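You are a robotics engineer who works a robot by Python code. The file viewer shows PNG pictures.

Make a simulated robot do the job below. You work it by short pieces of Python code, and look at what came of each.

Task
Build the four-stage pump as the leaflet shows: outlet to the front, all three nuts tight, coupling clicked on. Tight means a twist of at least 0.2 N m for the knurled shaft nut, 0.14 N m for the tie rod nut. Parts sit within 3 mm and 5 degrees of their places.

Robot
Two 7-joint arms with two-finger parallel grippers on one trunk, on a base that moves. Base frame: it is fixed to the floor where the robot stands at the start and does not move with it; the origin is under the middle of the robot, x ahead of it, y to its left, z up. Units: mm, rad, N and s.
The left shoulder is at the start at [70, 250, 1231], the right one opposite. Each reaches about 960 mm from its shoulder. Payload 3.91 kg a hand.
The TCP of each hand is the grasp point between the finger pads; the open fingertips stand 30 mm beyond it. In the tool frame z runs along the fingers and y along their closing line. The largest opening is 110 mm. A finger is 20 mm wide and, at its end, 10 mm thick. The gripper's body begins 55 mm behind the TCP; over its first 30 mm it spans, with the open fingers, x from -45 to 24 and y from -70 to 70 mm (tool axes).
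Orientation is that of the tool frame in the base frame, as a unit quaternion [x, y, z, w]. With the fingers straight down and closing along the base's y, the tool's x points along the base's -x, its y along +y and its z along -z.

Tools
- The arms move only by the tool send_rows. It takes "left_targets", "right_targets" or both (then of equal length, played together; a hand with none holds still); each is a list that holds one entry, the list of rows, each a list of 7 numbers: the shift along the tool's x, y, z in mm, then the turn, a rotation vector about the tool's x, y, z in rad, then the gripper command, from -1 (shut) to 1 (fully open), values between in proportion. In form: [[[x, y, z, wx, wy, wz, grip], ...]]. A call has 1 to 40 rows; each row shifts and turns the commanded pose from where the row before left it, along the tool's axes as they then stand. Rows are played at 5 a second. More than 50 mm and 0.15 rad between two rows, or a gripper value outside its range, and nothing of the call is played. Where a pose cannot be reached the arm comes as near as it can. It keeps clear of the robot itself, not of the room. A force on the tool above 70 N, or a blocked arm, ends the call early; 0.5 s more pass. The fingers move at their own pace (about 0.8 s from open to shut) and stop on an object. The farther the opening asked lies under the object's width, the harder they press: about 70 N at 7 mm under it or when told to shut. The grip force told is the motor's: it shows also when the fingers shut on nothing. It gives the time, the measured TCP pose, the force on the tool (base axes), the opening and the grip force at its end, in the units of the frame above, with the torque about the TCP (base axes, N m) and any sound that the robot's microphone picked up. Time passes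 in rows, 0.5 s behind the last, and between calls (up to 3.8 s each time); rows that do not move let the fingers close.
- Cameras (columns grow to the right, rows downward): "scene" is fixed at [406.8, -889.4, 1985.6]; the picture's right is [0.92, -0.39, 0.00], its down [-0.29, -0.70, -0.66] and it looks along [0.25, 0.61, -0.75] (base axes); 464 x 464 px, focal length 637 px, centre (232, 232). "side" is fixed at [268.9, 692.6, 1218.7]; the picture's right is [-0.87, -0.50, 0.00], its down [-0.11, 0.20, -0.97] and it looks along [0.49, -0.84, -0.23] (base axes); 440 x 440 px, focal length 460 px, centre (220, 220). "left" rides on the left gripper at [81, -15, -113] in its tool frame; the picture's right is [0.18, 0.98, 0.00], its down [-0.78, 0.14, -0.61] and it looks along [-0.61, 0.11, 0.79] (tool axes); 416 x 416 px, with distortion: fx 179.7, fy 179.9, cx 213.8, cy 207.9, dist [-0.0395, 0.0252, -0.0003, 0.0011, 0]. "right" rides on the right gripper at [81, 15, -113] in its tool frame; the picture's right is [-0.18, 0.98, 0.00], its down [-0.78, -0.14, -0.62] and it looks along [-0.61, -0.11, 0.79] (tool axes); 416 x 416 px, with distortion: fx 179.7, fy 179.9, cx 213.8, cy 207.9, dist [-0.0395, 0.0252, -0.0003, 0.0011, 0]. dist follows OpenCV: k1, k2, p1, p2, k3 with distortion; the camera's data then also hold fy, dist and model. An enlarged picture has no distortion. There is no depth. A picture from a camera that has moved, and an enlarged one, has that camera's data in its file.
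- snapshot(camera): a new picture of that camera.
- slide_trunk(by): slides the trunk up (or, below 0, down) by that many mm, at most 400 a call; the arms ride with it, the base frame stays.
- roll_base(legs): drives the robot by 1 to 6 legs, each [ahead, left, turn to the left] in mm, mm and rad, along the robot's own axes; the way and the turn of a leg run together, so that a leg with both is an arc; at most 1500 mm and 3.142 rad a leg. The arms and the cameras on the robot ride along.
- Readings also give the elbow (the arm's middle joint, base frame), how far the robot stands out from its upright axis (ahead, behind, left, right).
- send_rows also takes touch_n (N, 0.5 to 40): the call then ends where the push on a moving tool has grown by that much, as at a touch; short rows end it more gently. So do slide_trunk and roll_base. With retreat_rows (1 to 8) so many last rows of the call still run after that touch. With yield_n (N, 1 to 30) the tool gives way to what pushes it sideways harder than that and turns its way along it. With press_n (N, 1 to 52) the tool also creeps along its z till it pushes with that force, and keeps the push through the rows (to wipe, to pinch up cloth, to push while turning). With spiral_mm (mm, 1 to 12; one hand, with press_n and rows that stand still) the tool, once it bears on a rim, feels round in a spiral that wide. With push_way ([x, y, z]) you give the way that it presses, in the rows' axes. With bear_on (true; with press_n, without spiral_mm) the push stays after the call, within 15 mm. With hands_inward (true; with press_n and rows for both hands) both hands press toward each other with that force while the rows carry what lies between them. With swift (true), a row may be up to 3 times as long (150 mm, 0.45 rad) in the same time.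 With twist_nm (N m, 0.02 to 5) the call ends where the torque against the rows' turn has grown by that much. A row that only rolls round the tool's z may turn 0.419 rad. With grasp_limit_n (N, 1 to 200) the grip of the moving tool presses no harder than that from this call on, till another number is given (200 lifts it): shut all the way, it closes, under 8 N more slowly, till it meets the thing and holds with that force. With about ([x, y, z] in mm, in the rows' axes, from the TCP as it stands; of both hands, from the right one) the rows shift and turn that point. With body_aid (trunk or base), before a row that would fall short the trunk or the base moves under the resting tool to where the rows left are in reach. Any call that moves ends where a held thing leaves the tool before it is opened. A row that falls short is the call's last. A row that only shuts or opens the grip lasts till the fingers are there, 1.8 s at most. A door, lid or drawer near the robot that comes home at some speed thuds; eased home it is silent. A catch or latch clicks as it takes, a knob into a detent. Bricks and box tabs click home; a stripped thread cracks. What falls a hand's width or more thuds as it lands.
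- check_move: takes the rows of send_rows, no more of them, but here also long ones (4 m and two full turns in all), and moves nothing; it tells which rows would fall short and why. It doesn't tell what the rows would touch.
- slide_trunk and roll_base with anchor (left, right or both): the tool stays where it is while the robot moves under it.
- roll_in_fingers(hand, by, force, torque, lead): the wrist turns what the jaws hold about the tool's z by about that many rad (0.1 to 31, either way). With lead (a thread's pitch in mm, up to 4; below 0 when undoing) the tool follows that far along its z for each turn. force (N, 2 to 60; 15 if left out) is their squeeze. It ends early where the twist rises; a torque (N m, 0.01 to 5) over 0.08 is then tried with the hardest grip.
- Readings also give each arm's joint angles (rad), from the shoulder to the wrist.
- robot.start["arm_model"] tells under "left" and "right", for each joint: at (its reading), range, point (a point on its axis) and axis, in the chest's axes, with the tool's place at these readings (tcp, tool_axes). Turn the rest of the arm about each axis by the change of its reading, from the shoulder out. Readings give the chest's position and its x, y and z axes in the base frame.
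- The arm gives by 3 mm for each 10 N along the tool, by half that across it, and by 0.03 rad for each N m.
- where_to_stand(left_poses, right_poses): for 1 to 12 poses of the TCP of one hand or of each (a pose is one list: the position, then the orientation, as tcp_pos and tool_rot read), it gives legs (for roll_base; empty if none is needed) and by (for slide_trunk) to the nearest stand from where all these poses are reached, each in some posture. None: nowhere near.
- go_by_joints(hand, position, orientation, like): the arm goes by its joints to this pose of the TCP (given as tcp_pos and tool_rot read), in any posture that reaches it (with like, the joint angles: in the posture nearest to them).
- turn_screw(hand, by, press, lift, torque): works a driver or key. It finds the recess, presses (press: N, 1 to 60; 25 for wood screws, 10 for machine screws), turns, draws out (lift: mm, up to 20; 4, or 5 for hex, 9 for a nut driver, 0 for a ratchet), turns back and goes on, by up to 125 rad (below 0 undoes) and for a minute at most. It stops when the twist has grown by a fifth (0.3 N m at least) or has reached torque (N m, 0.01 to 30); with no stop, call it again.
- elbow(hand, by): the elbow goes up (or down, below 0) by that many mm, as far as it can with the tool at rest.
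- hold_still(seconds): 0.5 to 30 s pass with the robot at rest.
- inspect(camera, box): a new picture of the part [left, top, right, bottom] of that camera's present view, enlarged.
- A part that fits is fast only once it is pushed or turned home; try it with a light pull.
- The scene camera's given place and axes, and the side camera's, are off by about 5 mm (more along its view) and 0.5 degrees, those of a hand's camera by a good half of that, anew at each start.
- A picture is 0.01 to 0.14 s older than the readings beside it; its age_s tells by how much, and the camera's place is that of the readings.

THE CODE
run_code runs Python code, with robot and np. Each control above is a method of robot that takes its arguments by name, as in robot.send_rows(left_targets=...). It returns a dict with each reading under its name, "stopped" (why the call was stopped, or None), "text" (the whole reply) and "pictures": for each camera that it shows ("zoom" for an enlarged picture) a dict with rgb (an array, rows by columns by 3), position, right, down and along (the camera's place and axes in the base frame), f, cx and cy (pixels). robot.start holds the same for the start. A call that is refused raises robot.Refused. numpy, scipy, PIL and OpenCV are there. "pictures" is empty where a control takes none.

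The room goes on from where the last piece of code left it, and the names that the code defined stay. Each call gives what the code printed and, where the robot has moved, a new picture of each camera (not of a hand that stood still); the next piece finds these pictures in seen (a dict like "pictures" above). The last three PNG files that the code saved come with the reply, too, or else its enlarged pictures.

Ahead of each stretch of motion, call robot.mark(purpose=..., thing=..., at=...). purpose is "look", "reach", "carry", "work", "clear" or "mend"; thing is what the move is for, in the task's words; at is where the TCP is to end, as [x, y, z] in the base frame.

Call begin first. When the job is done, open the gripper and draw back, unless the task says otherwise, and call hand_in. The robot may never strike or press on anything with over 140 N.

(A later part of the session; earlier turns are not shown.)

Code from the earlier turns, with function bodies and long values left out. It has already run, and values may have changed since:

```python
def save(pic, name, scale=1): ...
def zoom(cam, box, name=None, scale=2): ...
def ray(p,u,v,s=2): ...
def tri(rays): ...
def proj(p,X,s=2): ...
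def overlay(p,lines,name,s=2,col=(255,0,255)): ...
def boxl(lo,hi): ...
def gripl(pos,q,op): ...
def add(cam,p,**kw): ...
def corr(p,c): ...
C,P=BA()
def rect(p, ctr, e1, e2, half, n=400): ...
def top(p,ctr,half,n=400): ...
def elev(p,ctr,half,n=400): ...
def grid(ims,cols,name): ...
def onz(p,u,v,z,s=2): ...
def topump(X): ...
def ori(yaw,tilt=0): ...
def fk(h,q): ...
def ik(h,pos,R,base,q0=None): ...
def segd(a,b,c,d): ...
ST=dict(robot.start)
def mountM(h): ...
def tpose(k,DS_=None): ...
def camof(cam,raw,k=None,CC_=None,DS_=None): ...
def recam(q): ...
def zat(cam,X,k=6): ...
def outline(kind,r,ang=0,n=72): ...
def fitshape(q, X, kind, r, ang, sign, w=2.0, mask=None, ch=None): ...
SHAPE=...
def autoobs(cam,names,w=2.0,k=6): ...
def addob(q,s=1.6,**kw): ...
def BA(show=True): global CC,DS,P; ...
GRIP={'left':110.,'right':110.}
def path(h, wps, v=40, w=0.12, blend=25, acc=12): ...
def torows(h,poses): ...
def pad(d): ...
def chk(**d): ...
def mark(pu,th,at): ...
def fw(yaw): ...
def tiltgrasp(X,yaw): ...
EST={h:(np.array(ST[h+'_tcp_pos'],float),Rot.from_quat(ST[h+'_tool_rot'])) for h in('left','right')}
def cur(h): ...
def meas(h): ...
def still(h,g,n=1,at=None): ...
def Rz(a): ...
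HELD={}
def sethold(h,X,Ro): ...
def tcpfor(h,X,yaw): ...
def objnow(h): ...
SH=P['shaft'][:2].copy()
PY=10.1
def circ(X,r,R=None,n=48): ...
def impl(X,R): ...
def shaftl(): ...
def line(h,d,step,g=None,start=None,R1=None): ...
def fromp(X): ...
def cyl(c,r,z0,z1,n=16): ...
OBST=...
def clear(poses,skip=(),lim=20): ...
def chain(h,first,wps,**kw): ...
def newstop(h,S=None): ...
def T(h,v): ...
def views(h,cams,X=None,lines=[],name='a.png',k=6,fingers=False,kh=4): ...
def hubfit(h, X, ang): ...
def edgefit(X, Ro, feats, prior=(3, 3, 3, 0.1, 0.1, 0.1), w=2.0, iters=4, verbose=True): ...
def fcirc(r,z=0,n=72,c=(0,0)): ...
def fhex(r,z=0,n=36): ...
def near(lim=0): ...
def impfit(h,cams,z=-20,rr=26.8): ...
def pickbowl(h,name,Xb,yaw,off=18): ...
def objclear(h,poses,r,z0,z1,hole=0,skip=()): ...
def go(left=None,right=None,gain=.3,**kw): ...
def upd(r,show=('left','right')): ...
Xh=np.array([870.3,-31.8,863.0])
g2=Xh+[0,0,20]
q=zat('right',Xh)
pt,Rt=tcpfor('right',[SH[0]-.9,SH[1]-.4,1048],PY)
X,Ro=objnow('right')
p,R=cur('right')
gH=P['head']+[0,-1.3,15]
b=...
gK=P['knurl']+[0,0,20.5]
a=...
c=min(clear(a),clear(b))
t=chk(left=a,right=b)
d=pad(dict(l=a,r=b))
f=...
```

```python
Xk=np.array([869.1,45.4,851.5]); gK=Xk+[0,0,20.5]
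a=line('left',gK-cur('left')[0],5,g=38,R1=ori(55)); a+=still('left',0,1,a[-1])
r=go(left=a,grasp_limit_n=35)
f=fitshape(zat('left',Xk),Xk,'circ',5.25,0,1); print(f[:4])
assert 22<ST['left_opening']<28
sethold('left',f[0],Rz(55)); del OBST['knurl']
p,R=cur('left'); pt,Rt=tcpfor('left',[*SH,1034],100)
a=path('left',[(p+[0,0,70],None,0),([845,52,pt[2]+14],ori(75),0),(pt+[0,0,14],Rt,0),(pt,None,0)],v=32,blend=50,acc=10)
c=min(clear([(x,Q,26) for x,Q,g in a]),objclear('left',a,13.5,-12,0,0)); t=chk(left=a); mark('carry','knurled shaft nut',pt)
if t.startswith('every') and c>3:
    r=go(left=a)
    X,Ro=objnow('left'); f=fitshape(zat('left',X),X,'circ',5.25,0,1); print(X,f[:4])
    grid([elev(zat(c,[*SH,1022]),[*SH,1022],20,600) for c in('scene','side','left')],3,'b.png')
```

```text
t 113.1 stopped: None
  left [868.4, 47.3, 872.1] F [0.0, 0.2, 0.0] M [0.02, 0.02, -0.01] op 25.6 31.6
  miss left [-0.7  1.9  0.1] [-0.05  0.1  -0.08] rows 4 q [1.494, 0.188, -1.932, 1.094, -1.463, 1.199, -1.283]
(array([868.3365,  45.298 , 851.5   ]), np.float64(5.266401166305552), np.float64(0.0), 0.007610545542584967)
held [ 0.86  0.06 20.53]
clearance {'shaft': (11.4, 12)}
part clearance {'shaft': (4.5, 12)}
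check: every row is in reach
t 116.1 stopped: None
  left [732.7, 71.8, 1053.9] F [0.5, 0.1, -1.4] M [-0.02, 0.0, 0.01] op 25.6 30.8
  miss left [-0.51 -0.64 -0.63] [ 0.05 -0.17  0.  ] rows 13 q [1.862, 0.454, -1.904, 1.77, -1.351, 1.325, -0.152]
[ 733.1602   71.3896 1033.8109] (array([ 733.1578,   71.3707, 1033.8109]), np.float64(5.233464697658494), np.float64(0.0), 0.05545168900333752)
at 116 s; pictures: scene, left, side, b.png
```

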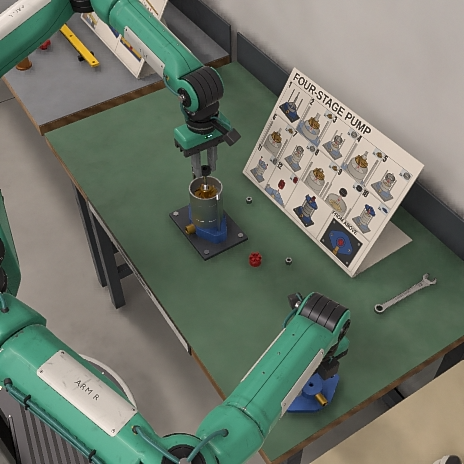

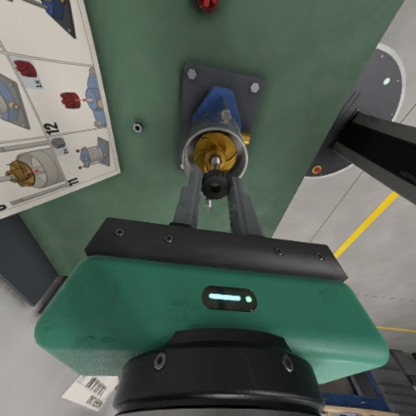

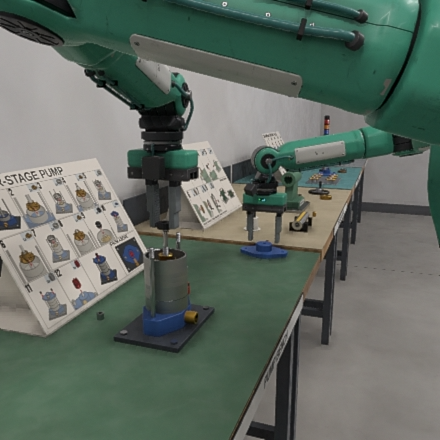

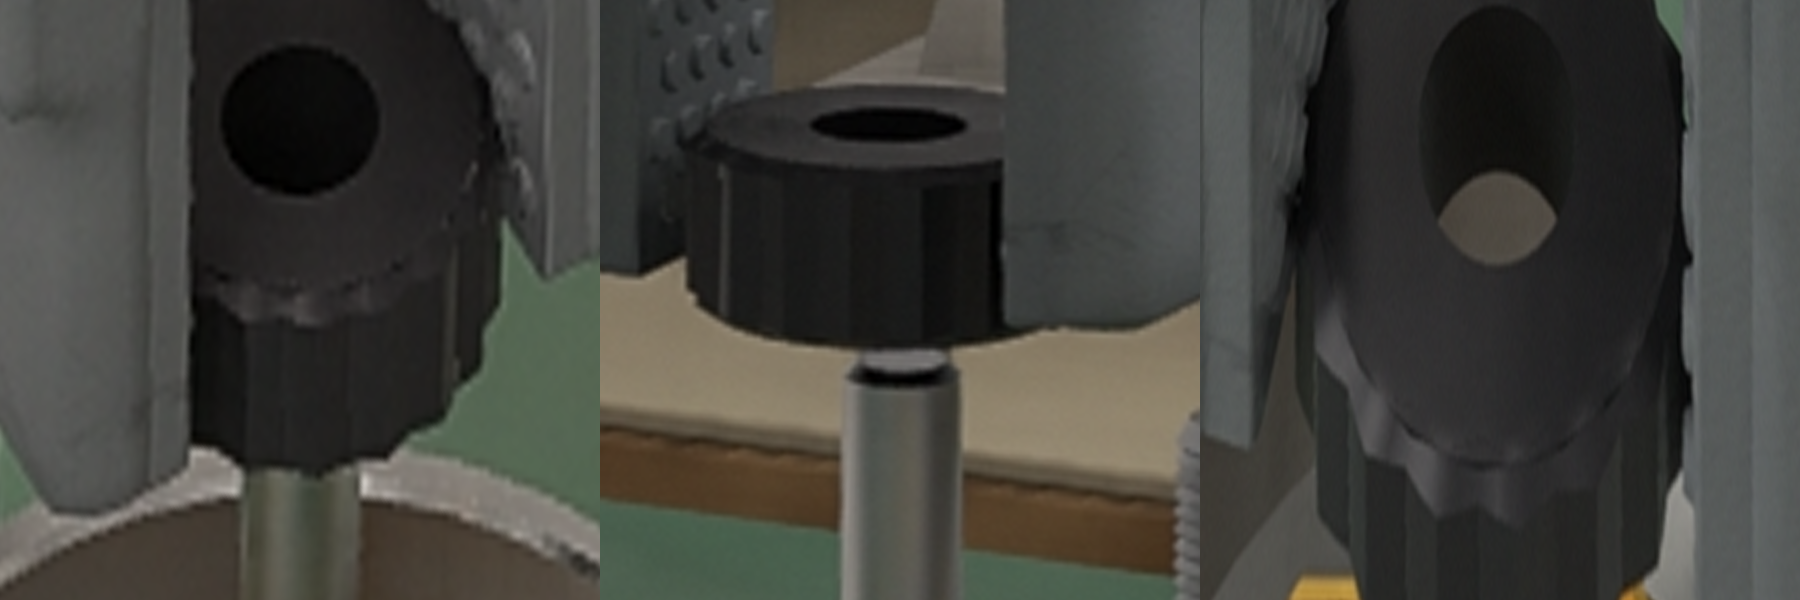

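```python
def solve2(X,cams,offs):
    A=[]
    for c in cams:
        o=camof(c,robot.start['pictures'][c],newstop(c) if c in('left','right') else None)['position']; d=np.array(X)[:2]-o[:2]; d/=np.linalg.norm(d); A.append([d[1],-d[0]])
    return np.linalg.lstsq(np.array(A),np.array(offs,float),rcond=None)[0]
a=line('left',[-.28,-1.0,-2],3); a+=line('left',[0,0,-28],4,start=a[-1]); a+=line('left',[0,0,-15],1.5,start=a[-1])
mark('carry','knurled shaft nut',a[-1][0])
r=go(left=a,touch_n=4)
X,Ro=objnow('left'); print(X); print(r['text'])
grid([elev(zat(c,[*SH,992]),[*SH,992],20,600) for c in('scene','side')],2,'b.png')
```

```text
t 120.1 stopped: stopped in row 18 (left hand): the force on the tool changed by as much as was asked; the commanded pose now lies on the row's line, as far along as the tool got
  left [732.1, 72.5, 1012.5] F [0.3, 2.5, -0.2] M [0.04, 0.0, -0.04] op 25.3 30.7
  miss left [-0.68  1.25  0.01] [ 0.11 -0.03 -0.16] rows 18 q [1.799, 0.443, -1.934, 1.765, -1.414, 1.276, -0.136]
[732.6796  70.7756 991.9631]
t: 120.1
left_tcp_pos: [732.1, 72.5, 1012.5]
left_tool_rot: [0.765, -0.644, 0.0, -0.001]
left_ft_force: [0.3, 2.5, -0.2]
left_moment: [0.04, 0.0, -0.04]
left_opening: 25.3
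left_grasp_force: 30.7
left_joint angles: [1.799, 0.443, -1.934, 1.765, -1.414, 1.276, -0.136]
left_elbow: [601.4, 402.7, 1310.6]
right_tcp_pos: [760.5, -407.9, 909.3]
right_tool_rot: [0.641, 0.768, 0.001, 0.001]
right_ft_force: [0.7, 0.3, -0.1]
right_moment: [-0.01, 0.01, 0.0]
right_opening: 62.3
right_grasp_force: 0.0
right_joint angles: [1.229, 1.065, -1.442, 1.639, -1.751, 1.407, -1.173]
right_elbow: [441.5, -591.1, 1163.7]
left joints allow a turn about the tool's z of: [2.793, -3.316]
trunk travel left (down, up): [-668.0, 272.0]
robot x, y, heading: [169.5, 1.5, 0.005]
stands out: [650.0, 290.0, 479.0, 666.0]
chest position: [175.6, -0.3, 1232.5]
chest axes: [[1.0, 0.0001, -0.004], [-0.0001, 1.0, 0.0009], [0.004, -0.0009, 1.0]]
stopped in row 18 (left hand): the force on the tool changed by as much as was asked; the commanded pose now lies on the row's line, as far along as the tool got
at 120 s; pictures: scene, left, side, b.png
```

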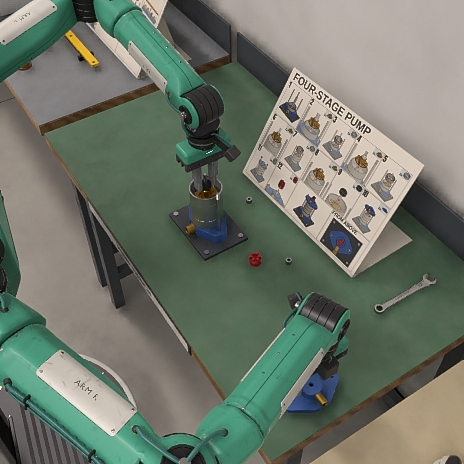

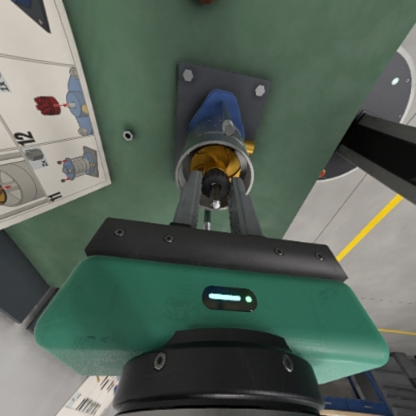

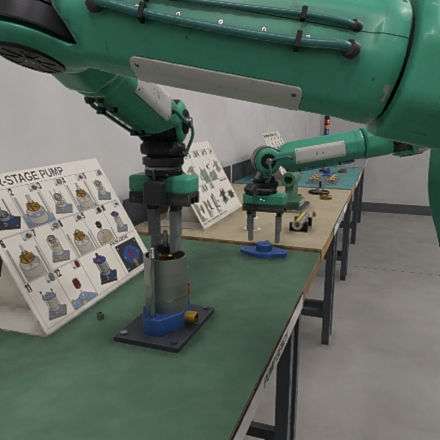

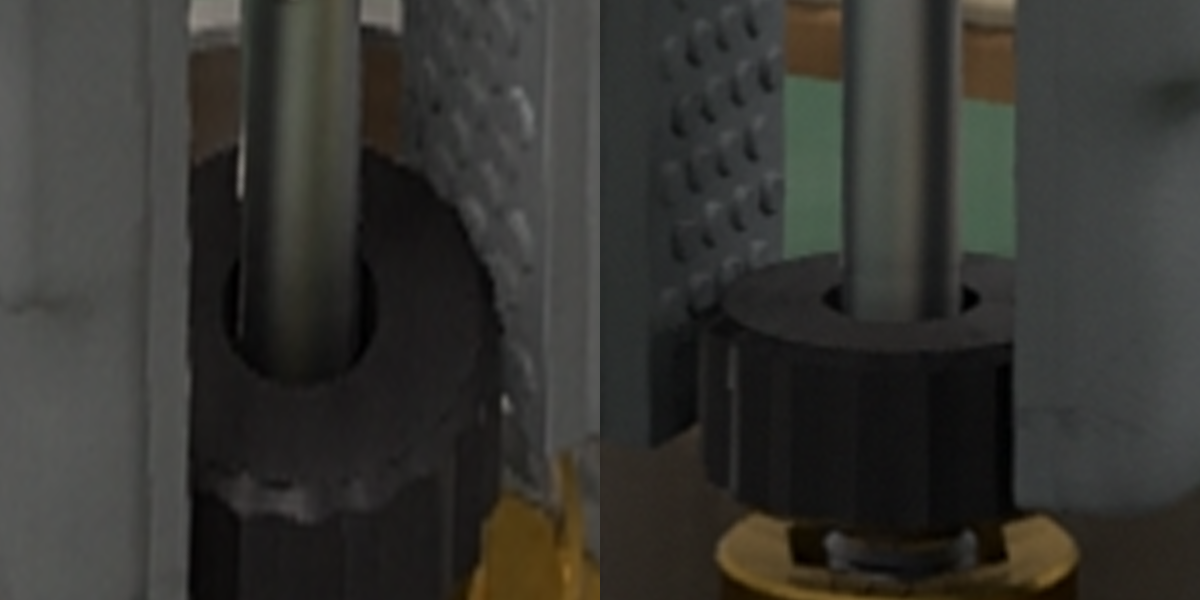

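```python
mark('work','knurled shaft nut',cur('left')[0]-[0,0,4.3])
r=robot.roll_in_fingers(hand='left',by=22,force=20,torque=0.3,lead=1.5); upd(r,['left']); print(r['text'][-600:])
EST['left']=meas('left'); GRIP['left']=ST['left_opening']
grid([elev(zat(c,[*SH,985]),[*SH,985],20,600) for c in('scene','side')],2,'b.png')
```

```text
t 174.6 stopped: the twist at the wrist rose to the torque asked for
  left [733.6, 70.0, 1008.6] F [1.2, 1.2, 0.5] M [0.02, -0.03, 0.01] op 40.3 0.0
  extra {'left_mean force': [-0.27, 1.31, -0.23], 'right_mean force': [-0.16, -0.06, -0.2], 'fingers rolled': 19.076, 'strokes': 10}
_ft_force: [-0.9, 0.2, 0.6]
right_mean force: [-0.16, -0.06, -0.2]
right_moment: [-0.01, 0.01, 0.04]
right_opening: 62.3
right_grasp_force: 0.0
right_joint angles: [1.229, 1.065, -1.442, 1.641, -1.752, 1.407, -1.173]
right_elbow: [439.7, -592.4, 1165.4]
trunk travel left (down, up): [-668.0, 272.0]
robot x, y, heading: [169.5, 1.5, 0.005]
stands out: [657.0, 290.0, 484.0, 666.0]
chest position: [175.7, -0.8, 1232.6]
chest axes: [[1.0, -0.0001, -0.0041], [0.0001, 1.0, 0.0013], [0.0041, -0.0013, 1.0]]
fingers rolled: 19.076
strokes: 10
stopped: the twist at the wrist rose to the torque asked for
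at 175 s; pictures: scene, left, side, b.png
```

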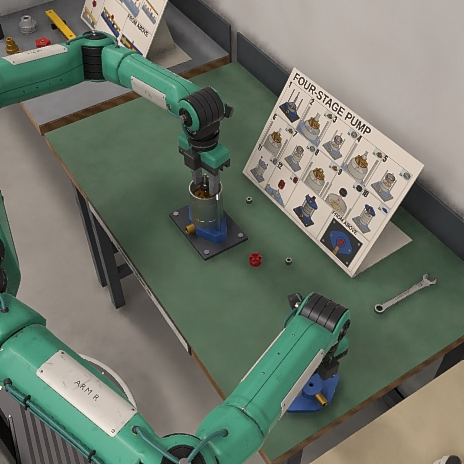

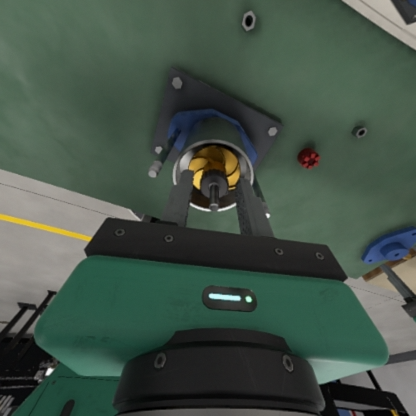

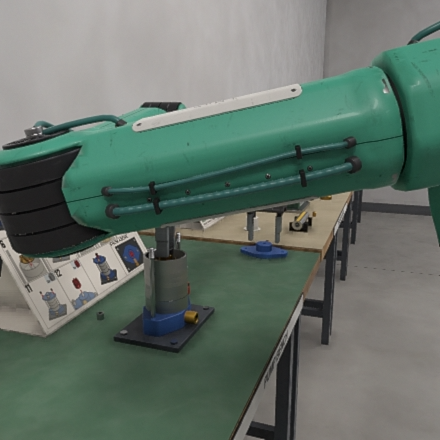

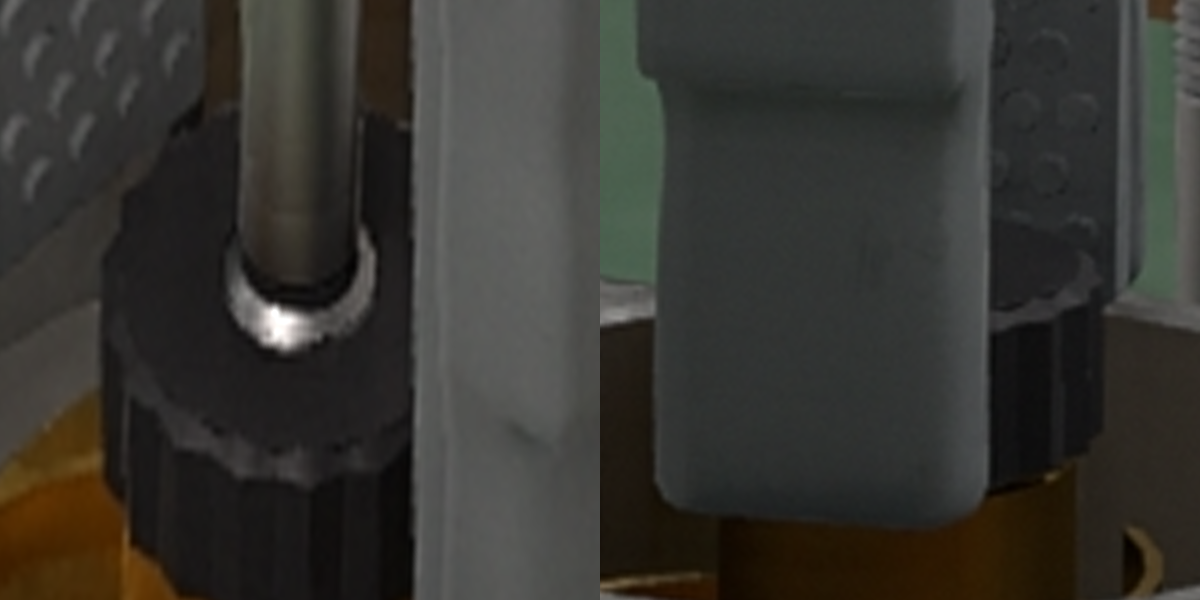

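```python
def yawof(R): v=R.apply([0,1,0]); return np.degrees(np.arctan2(v[1],v[0]))-90
OBST['kn']=cyl(SH,13.3,976,988)
for n,a0 in(('nut1',24.3),('nut2',27.8)): print(n,fitshape(zat('scene',P[n]),P[n],'hex',6.5,a0,-1)[:4])
p,R=cur('left'); print(yawof(R)); gN=P['nut1']+[0,-.7,22]
a=path('left',[([p[0],p[1],1068],None,40),([842,106,1062],ori(110),32),(gN+[0,0,110],ori(84.3),28),(gN+[0,0,13],None,28)],v=30,w=.14,blend=22,acc=10)
o,i=autoobs('right',['h1','h2'],4); hh=[onz(x[0],*x[2],853.5) for x in o]; Xhd=(hh[0]+hh[1])/2; ah=np.degrees(np.arctan2(*(hh[1]-hh[0])[[1,0]])); print(Xhd,ah,np.linalg.norm(hh[1]-hh[0]))
cp=o[0][0]['position']; Xhd=cp+(Xhd-cp)*103.8/np.linalg.norm(hh[1]-hh[0]); print('scaled',Xhd)
gH=Xhd+[0,0,33.5]
b=path('right',[(gH,ori(ah-90),58)],v=4,acc=3)
c=clear(a); t=chk(left=a,right=b)
mark('reach','tie rod nut',gN)
if t.startswith('every') and c>3:
    r=go(left=a,right=b)
    f=fitshape(zat('left',P['nut1']),P['nut1'],'hex',6.5,24.3,-1,w=3); print(f[:4],cur('left')[0])
    views('left',['side','left'],P['nut1'],[circ(P['nut1'],4.2)],fingers=True)
    views('right',['side','right'],Xhd,[circ(Xhd+[0,0,19],22)],'b.png',fingers=True,kh=2.5)
```

```text
nut1 (array([858.5251, 111.1906, 851.5818]), np.float64(6.557088704252307), np.float64(22.615818123681052), 0.03614792027700929)
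nut2 (array([ 864.4892, -101.5858,  851.5789]), np.float64(6.55762842588433), np.float64(27.387396211620064), 0.01999874337888834)
-156.0985654863373
right h1 [-0.82 -3.26  0.  ] 4.46 0.0 0.018
right h2 [-0.47 -3.13  0.  ] 4.51 0.0 0.009
[ 760.605  -411.2912  853.5   ] 10.480514320547211 104.3753322543165
scaled [ 760.5956 -410.8239  854.4145]
clearance {'shaft': (13.9, 0), 'rodL': (18.1, 0), 'rodR': (15.0, 0), 'stack': (12.9, 0), 'kn': (5.3, 0), 'nut1': (7.9, 22)}
check: every row is in reach
t 179.7 stopped: None
  left [858.4, 112.2, 887.7] F [0.1, 0.3, -0.3] M [-0.03, -0.01, -0.02] op 28.2 0.1
  right [759.7, -410.5, 886.0] F [0.5, 0.0, 0.4] M [0.01, 0.03, 0.0] op 59.4 0.0
  miss left [-0.19  1.61  1.12] [-0.24  0.09  0.27] rows 23 q [1.295, 0.387, -1.513, 1.255, -1.798, 1.438, -0.791]
  miss right [-0.9   0.32 -1.91] [ 0.09 -0.07 -0.18] rows 23 q [1.196, 1.058, -1.452, 1.618, -1.768, 1.367, -1.182]
(array([858.6033, 109.6462, 851.5818]), np.float64(6.482007921816876), np.float64(22.81567246405743), 0.009111727539942643) [858.5326 111.0701 886.9173]
at 180 s; pictures: scene, right, left, side, a.png, b.png
```

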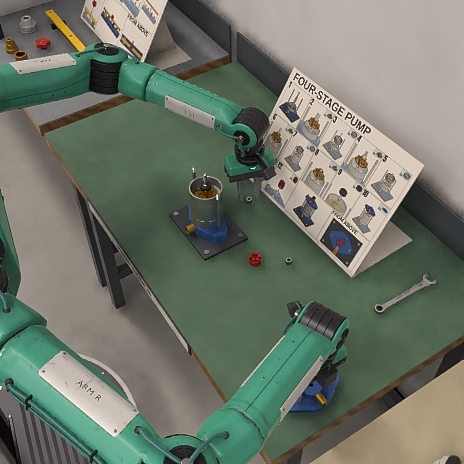

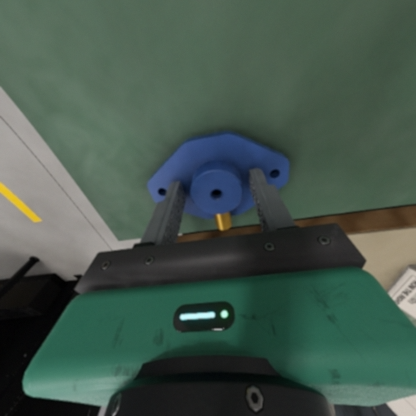

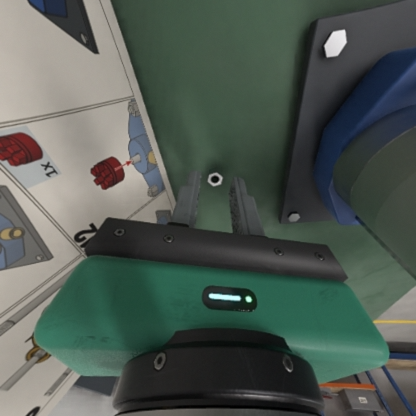

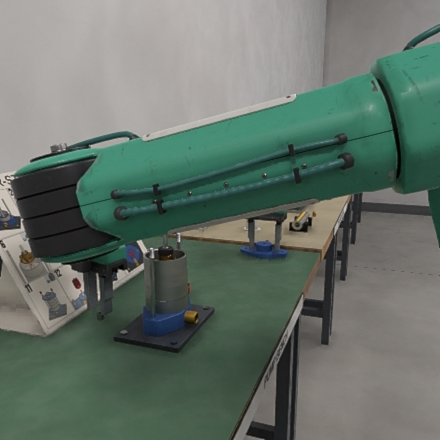

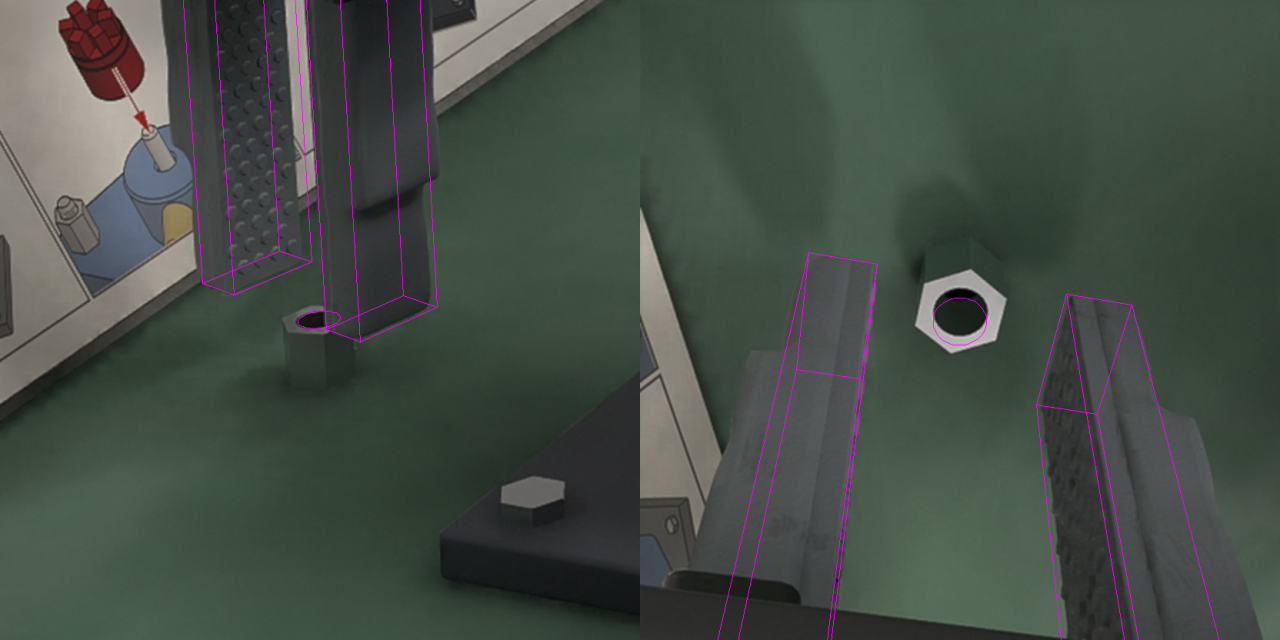

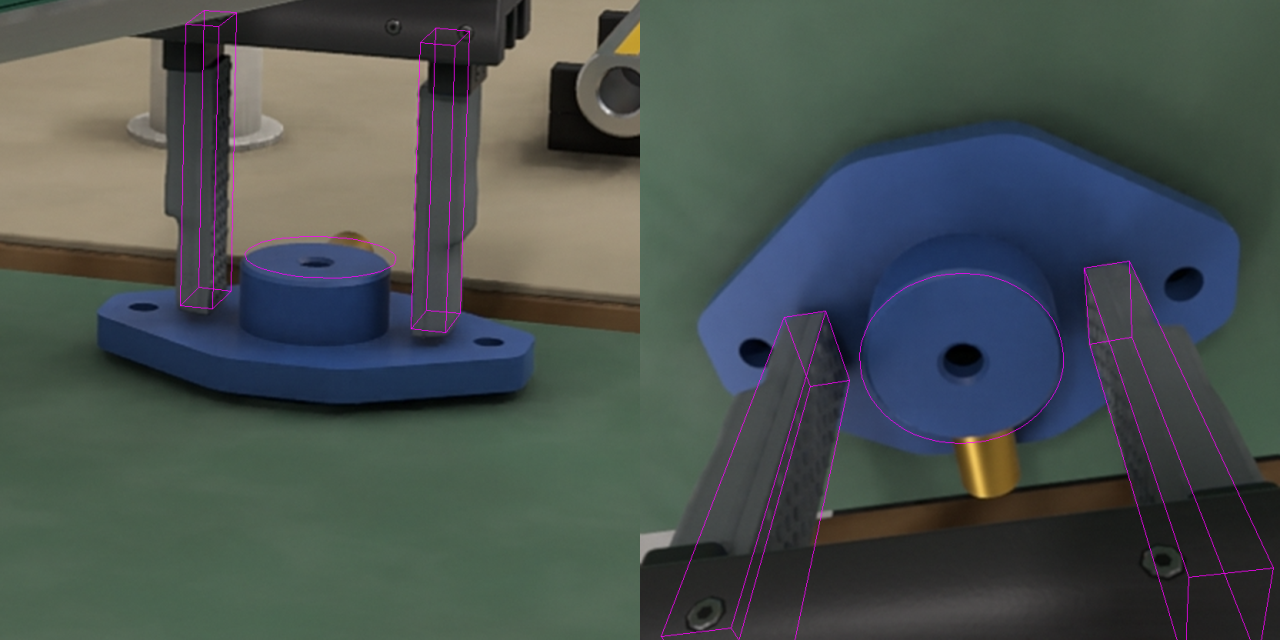

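```python
Xn=np.array([858.7,110.6,851.6]); gN=Xn+[0,0,21.5]
a=line('left',gN-cur('left')[0],5,g=24,R1=ori(82.7)); a+=still('left',0,1,a[-1])
r=go(left=a,grasp_limit_n=30)
f=fitshape(zat('left',Xn),Xn,'circ',4.2,0,1); print(f[:4]); assert 10<ST['left_opening']<14.5
sethold('left',f[0],Rz(82.7)); del OBST['nut1']
mark('reach','pump head',cur('right')[0])
p,R=cur('left'); WL=np.array([770,275,1070.])
a=path('left',[(p+[0,0,80],None,0),(WL,ori(130),0)],v=32,blend=40,acc=10)
pr_,Rr=cur('right'); b=still('right',0,1,(pr_+[.3,0,0],Rr))
c=clear([(x,Q,13) for x,Q,g in a]); t=chk(left=a); assert c>3 and t.startswith('every')
r=go(right=b,grasp_limit_n=65)
assert 40<ST['right_opening']<46
def headfit(X,ang,w=2.5):
    hs=[]
    for s in(-1,1):
        Y=np.array(X)+s*52*fw(ang); q=zat('right',Y); f=fitshape(q,Y,'circ',4.48,0,1,w=w); hs.append(f[0]); print('  hole',f[0].round(2),round(f[1],2),round(f[3],3))
    d=hs[1]-hs[0]; return (hs[0]+hs[1])/2,np.degrees(np.arctan2(d[1],d[0])),np.linalg.norm(d)
Xh,ah,L=headfit(Xhd,ah); print(Xh,ah,L)
sethold('right',Xh,Rz(ah)); del OBST['head']
p,R=cur('right'); pt,Rt=tcpfor('right',[SH[0]-.6,SH[1]-.5,1038],PY-90)
b=path('right',[(p+[0,0,70],None,0),([742,-130,pt[2]+14],Rt,0),(pt+[0,0,14],None,0),(pt,None,0)],v=34,w=.12,blend=50,acc=9)
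c=min(clear([(x,Q,44) for x,Q,g in b]),objclear('right',b,66,-14.5,0,0)); t=chk(left=a,right=b); mark('carry','pump head',pt)
if t.startswith('every') and c>3:
    r=go(left=a,right=b)
    X,Ro=objnow('right'); print(X,headfit(X,PY-90))
    def headl(X,R): return [circ(X+R.apply([s*52,0,0]),4.5,R) for s in(-1,1)]+[circ(X+R.apply([0,0,19]),r_,R) for r_ in(5.5,21)]
    views('right',['side','right'],[*SH,1025],headl(X,Ro)+shaftl()[:3],kh=2.5)
```

```text
t 181.8 stopped: None
  left [859.5, 111.1, 873.1] F [-0.4, 0.9, -0.2] M [-0.01, -0.03, 0.0] op 12.2 25.6
  miss left [0.8 0.5 0. ] [-0.09 -0.08  0.33] rows 4 q [1.281, 0.377, -1.524, 1.234, -1.808, 1.419, -0.826]
(array([858.8105, 109.9918, 851.6   ]), np.float64(4.238811695567488), np.float64(0.0), 0.010502231247623539)
held [ 0.76  0.04 21.5 ]
clearance {}
check: every row is in reach
t 182.8 stopped: None
  right [760.2, -410.5, 885.7] F [-1.5, 1.1, -0.6] M [-0.04, -0.07, -0.01] op 42.7 70.3
  miss right [-0.43  0.23 -1.64] [0.13 0.04 0.04] rows 1 q [1.196, 1.056, -1.452, 1.616, -1.766, 1.367, -1.183]
  hole [ 709.87 -420.01  854.41] 4.44 0.012
  hole [ 811.11 -401.16  854.41] 4.46 0.009
[ 760.4863 -410.5886  854.4145] 10.548361161403339 102.98147283458908
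held [ 0.04 -0.01 32.43]
clearance {}
part clearance {'shaft': (6.0, 24)}
check: every row is in reach
t 189.0 stopped: None
  left [769.7, 276.5, 1069.7] F [0.4, 0.2, -0.5] M [0.02, 0.0, 0.04] op 12.2 25.3
  right [730.8, 70.0, 1067.7] F [0.3, 0.1, -6.7] M [-0.02, 0.01, 0.02] op 42.7 70.3
  miss left [-0.3  1.5 -0.3] [-0.35 -0.21 -0.16] rows 25 q [1.47, 0.867, -1.346, 1.752, -1.614, 1.717, -0.002]
  miss right [-1.82 -1.07 -2.73] [-0.09 -0.06  0.22] rows 25 q [1.531, 0.145, -1.438, 1.539, -1.621, 1.693, 1.21]
  hole [ 723.21  121.46 1037.18] 4.43 0.011
  hole [ 741.31   20.09 1037.18] 4.47 0.011
[ 732.1574   70.7425 1037.1799] (array([ 732.2596,   70.7737, 1037.1799]), np.float64(-79.87208371403659), np.float64(102.98062149997938))
at 189 s; pictures: scene, right, left, side, a.png
```

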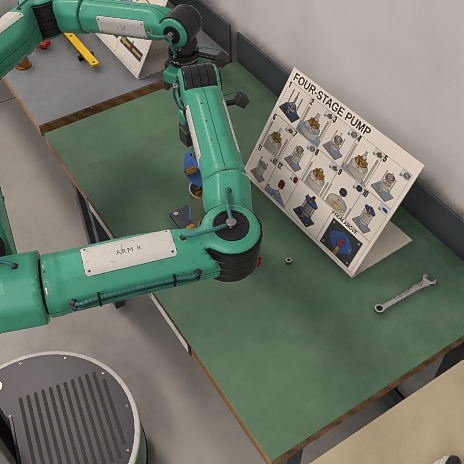

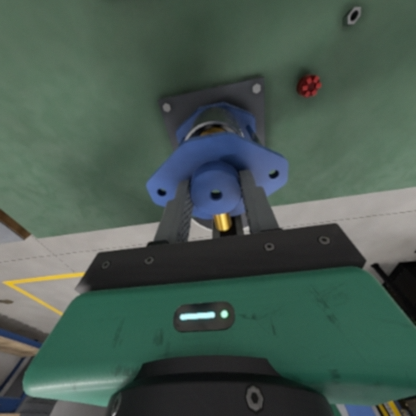

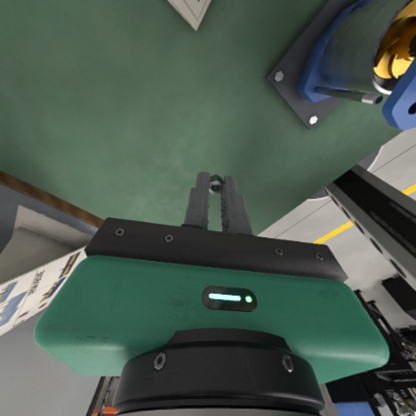

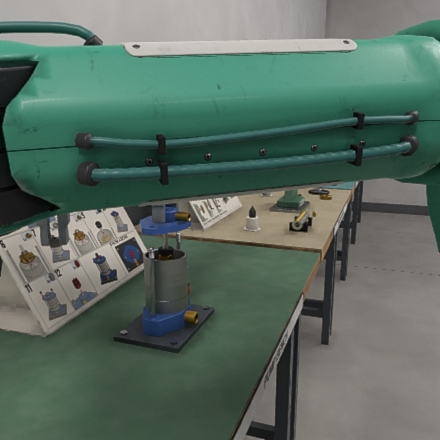

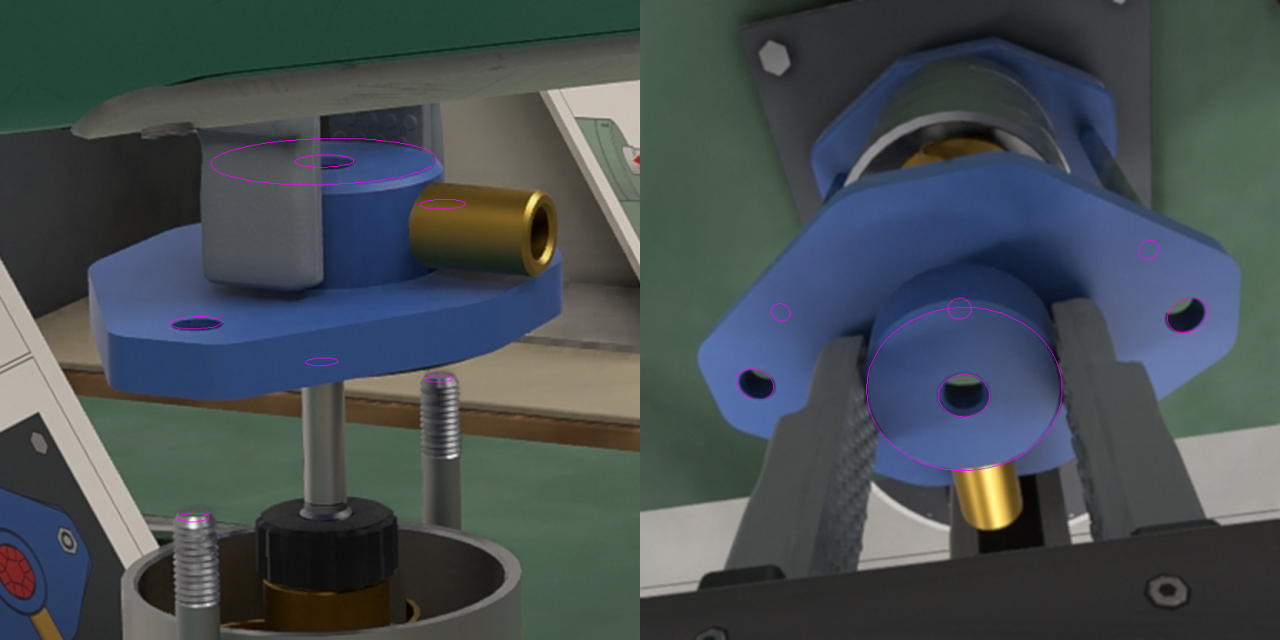

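```python
def pumpinhand(h,names=('BL','BR')):
    d=[]
    for n in names:
        f=fitshape(zat(h,P[n]),P[n],*SHAPE[n],w=3); d.append(f[0]-P[n]); print(' ',n,(f[0]-P[n]).round(2),round(f[1],2),round(f[3],3))
pumpinhand('right'); pumpinhand('left',('BL','FL'))
Y=[*P['rodL'][:2],1018]
grid([elev(zat('side',Y),Y,25,600),elev(zat('left',Y,4),Y,25,600),elev(zat('side',[*SH,1035]),[*SH,1035],25,600)],3,'b.png')
print(camof('left',robot.start['pictures']['left'],newstop('left'))['position'])
```

```text
BL [-0.42 -2.18  0.  ] 5.72 0.009
  BR [-0.64 -1.93  0.  ] 5.71 0.013
  BL [-0.05  1.38  0.  ] 5.66 0.007
  FL [0.12 1.16 0.  ] 5.71 0.011
[ 835.4816  221.8455 1185.3842]
at 189 s; pictures: b.png
```

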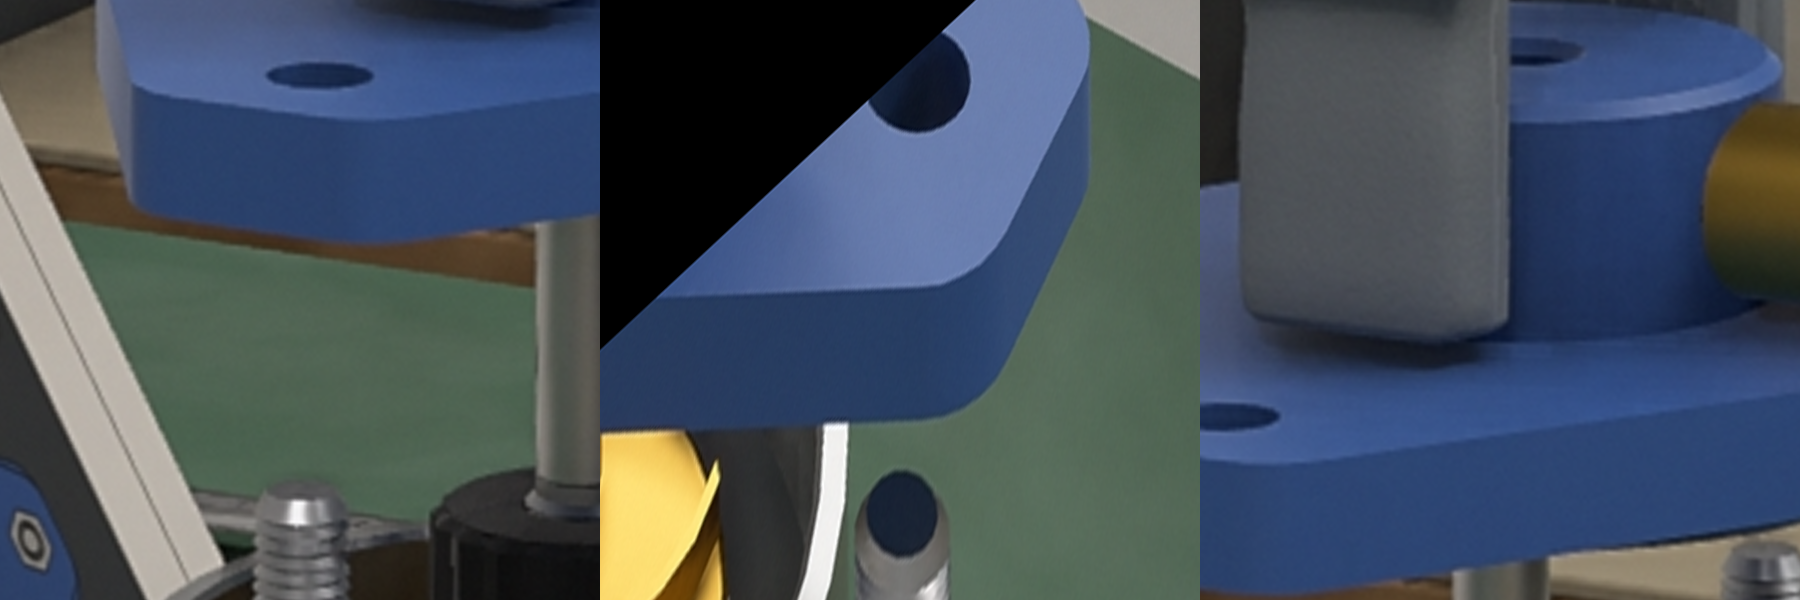

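```python
d=solve2(P['rodL'],['side','left'],[1.52,1.25]); print(d)
a=line('right',[-d[0],-d[1],-3],4); a+=line('right',[0,0,-15],3,start=a[-1])
r=go(right=a,touch_n=4); print(objnow('right')[0])
Y=[*P['rodL'][:2],1006]
grid([elev(zat('side',Y),Y,25,600),elev(zat('left',Y,4),Y,25,600),elev(zat('side',[*SH,1017]),[*SH,1017],25,600)],3,'b.png')
```

```text
[-1.9173 -0.0353]
t 190.5 stopped: None
  right [732.9, 70.4, 1050.8] F [-0.5, -0.1, -6.5] M [-0.01, -0.02, 0.01] op 42.7 69.7
  miss right [-1.09 -0.38 -0.81] [-0.08  0.07  0.16] rows 6 q [1.508, 0.147, -1.456, 1.536, -1.644, 1.67, 1.203]
[ 733.7337   70.6506 1018.9359]
at 191 s; pictures: scene, right, side, b.png
```

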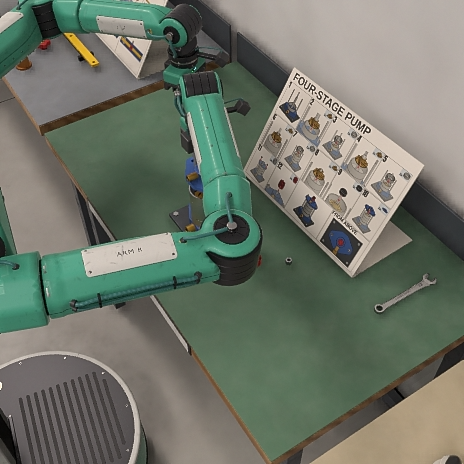

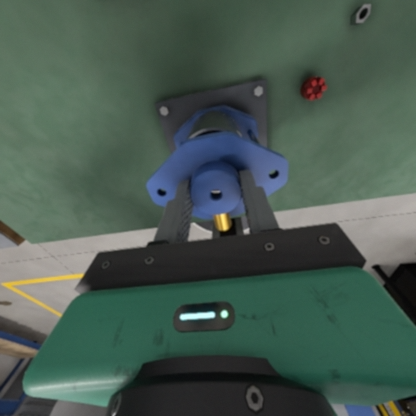

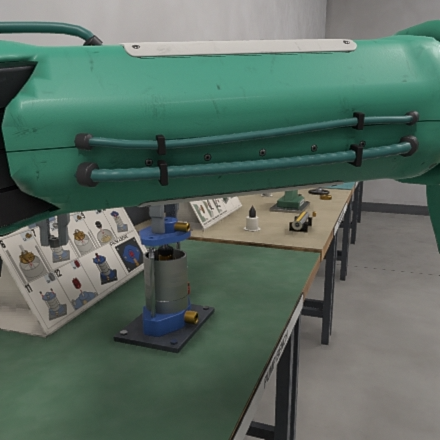

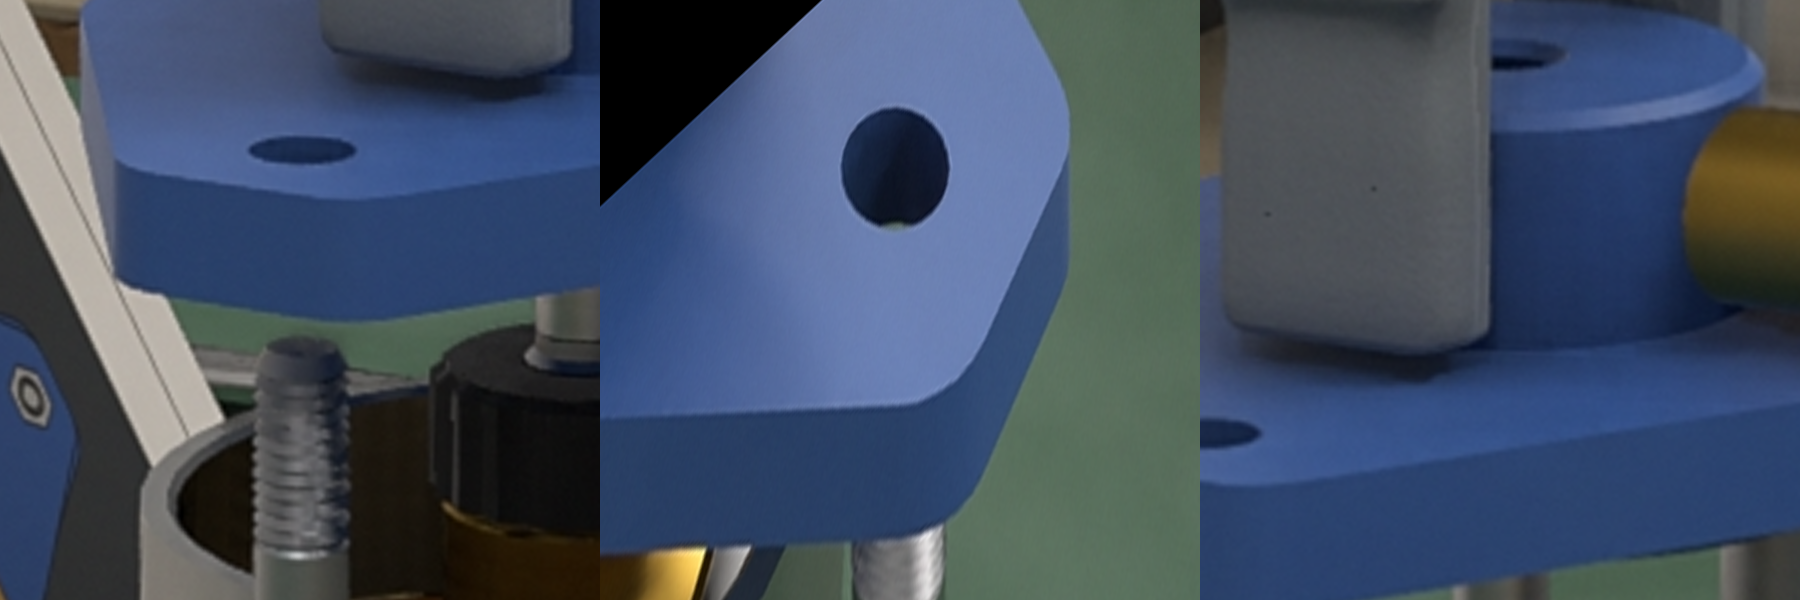

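```python
d=solve2(P['rodL'],['side','left'],[.08,-.3]); print(d)
a=line('right',[-d[0],-d[1],-2],4); a+=line('right',[0,0,-26],2.6,start=a[-1]); a+=line('right',[0,0,-11],1.4,start=a[-1])
mark('carry','pump head',a[-1][0])
r=go(right=a,touch_n=12); X,Ro=objnow('right'); print(X)
views('right',['side','left','right'],[*SH,985],[],kh=2.5,k=4)
```

```text
[ 0.1277 -0.2881]
t 195.1 stopped: stopped in row 19 (right hand): the force on the tool changed by as much as was asked; the commanded pose now lies on the row's line, as far along as the tool got
  right [732.9, 71.5, 1017.8] F [-2.2, -0.6, -5.8] M [-0.01, -0.01, -0.05] op 42.7 69.7
  miss right [-0.64  0.54 -0.  ] [-0.05  0.05 -0.  ] rows 19 q [1.466, 0.147, -1.489, 1.529, -1.682, 1.63, 1.199]
[733.4056  71.0933 985.3669]
at 195 s; pictures: scene, right, side, a.png
```

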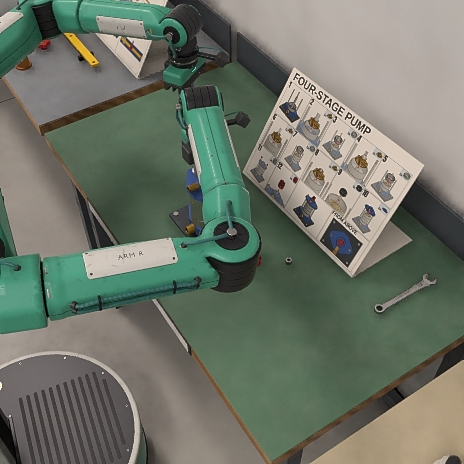

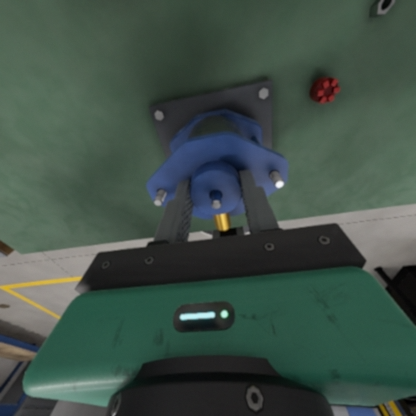

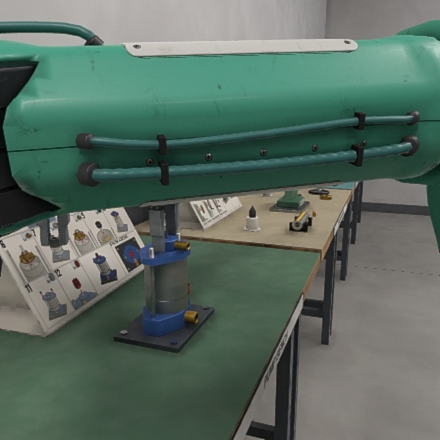

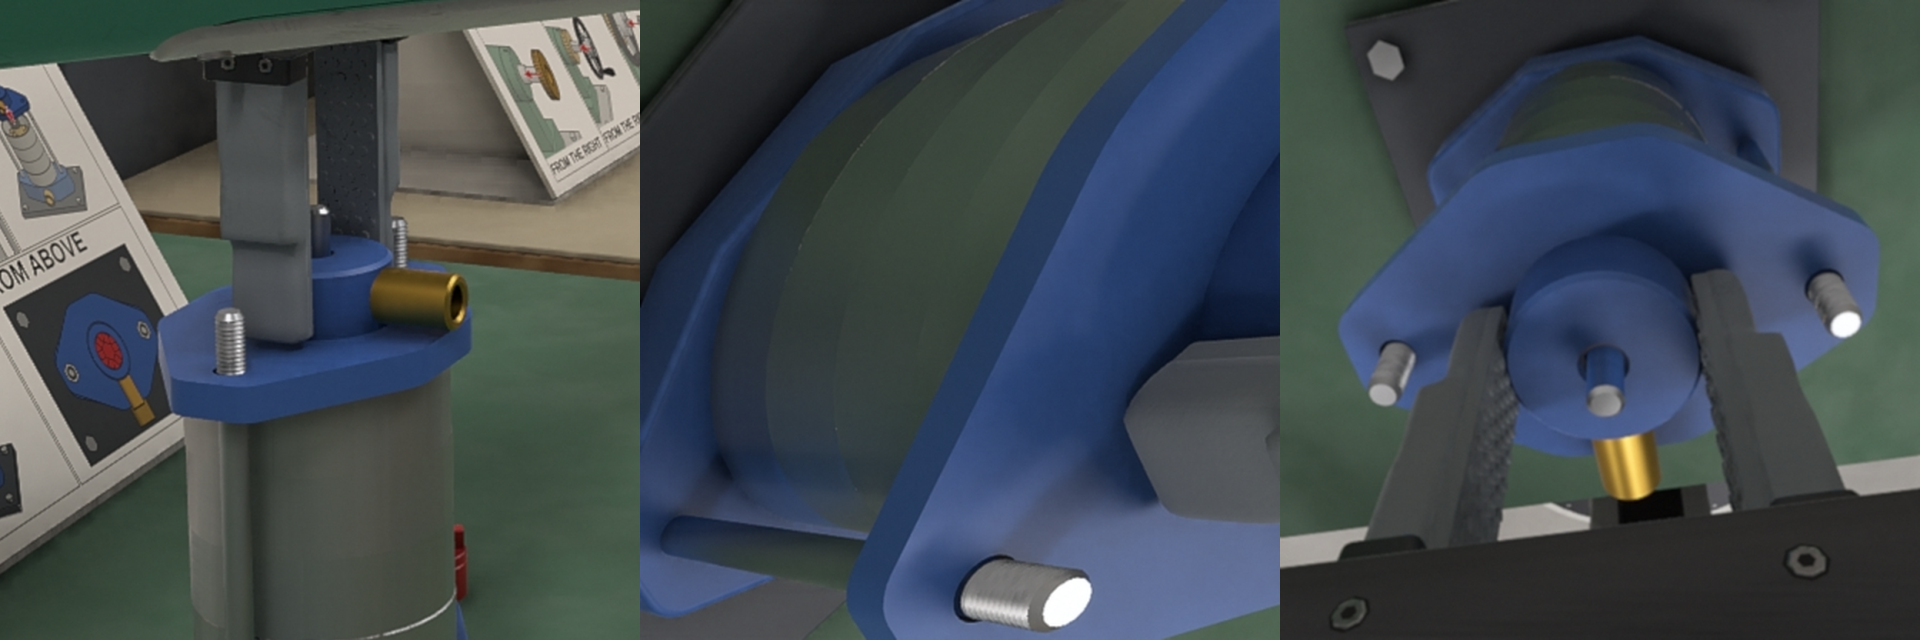

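```python
OBST['boss']=cyl(SH,22,986,1004.6,32); OBST.pop('kn')
OBST['plate']=np.array([fromp([x,y,985.7]) for y in np.linspace(-65,65,27) for x in np.linspace(-1,1,7)*min(42,42-(abs(y)-15)*.6)])
mark('clear','pump head',cur('right')[0]+[0,0,50])
r=go(right=still('right',53))
p,R=cur('right'); gN2=P['nut2']+[-.3,-1.3,21.5]
b=path('right',[([p[0],p[1],1070],None,53),([850,-82,1060],ori(-105),34),(gN2+[0,0,110],ori(-92.6),28),(gN2+[0,0,13],None,28)],v=32,w=.14,blend=22,acc=10)
HELD['left']=(HELD['left'][0]-[.9,0,0],HELD['left'][1])
pt,Rt=tcpfor('left',[*P['rodL'][:2],1018],100)
a=still('left',0,7)+path('left',[(pt+[0,0,24],Rt,0),(pt,None,0)],v=20,blend=20,acc=7)
c=min(clear([(x,Q,13) for x,Q,g in a]),clear(b)); t=chk(left=a,right=b); d=pad(dict(l=a,r=b)); print(min(np.linalg.norm(x[0]-y[0]) for x,y in zip(d['l'],d['r'])))
mark('carry','tie rod nut',pt)
if t.startswith('every') and c>1:
    r=go(left=a,right=b)
    X,Ro=objnow('left'); f=fitshape(zat('left',X),X,'circ',4.2,0,1); print(X,f[:4])
    Y=[*P['rodL'][:2],1006]
    grid([elev(zat(c,Y),Y,20,600) for c in('scene','side','left')],3,'b.png')
    views('left',['scene','side'],[*SH,965],[])
```

```text
t 195.6 stopped: None
  right [732.5, 71.2, 1018.1] F [-0.2, 0.5, 0.4] M [0.0, -0.03, 0.0] op 53.2 0.1
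  extra {'left_mean force': [-0.05, 0.01, 0.2], 'right_mean force': [-0.75, -0.14, -1.69]}
  miss right [-0.85  0.08  0.3 ] [-0.15  0.03 -0.  ] rows 1 q [1.466, 0.147, -1.489, 1.531, -1.682, 1.632, 1.199]
clearance {'rodL': (8.5, 18)}
clearance {'rodL': (11.9, 0), 'rodR': (10.9, 0), 'boss': (4.0, 0), 'plate': (12.0, 0), 'nut2': (7.5, 17)}
check: every row is in reach
208.7819434650482
t 200.5 stopped: None
  left [722.6, 123.9, 1038.9] F [-0.4, 0.0, -0.3] M [0.02, 0.0, 0.01] op 12.2 25.3
  right [865.0, -102.7, 885.3] F [0.1, 0.7, 0.2] M [-0.03, -0.01, -0.02] op 29.3 0.0
  miss left [-1.76  1.36 -0.6 ] [-0.04 -0.22 -0.12] rows 19 q [1.431, 0.611, -1.389, 1.859, -1.662, 1.695, -0.166]
  miss right [ 0.83  0.16 -0.78] [ 0.24 -0.25 -0.08] rows 19 q [1.325, 0.358, -1.559, 1.222, -1.768, 1.415, -0.648]
[ 723.8031  123.0671 1017.8198] (array([ 723.899 ,  124.2734, 1017.8198]), np.float64(4.900930898690288), np.float64(0.0), 0.24669807950989855)
at 201 s; pictures: scene, right, left, side, b.png, a.png
```

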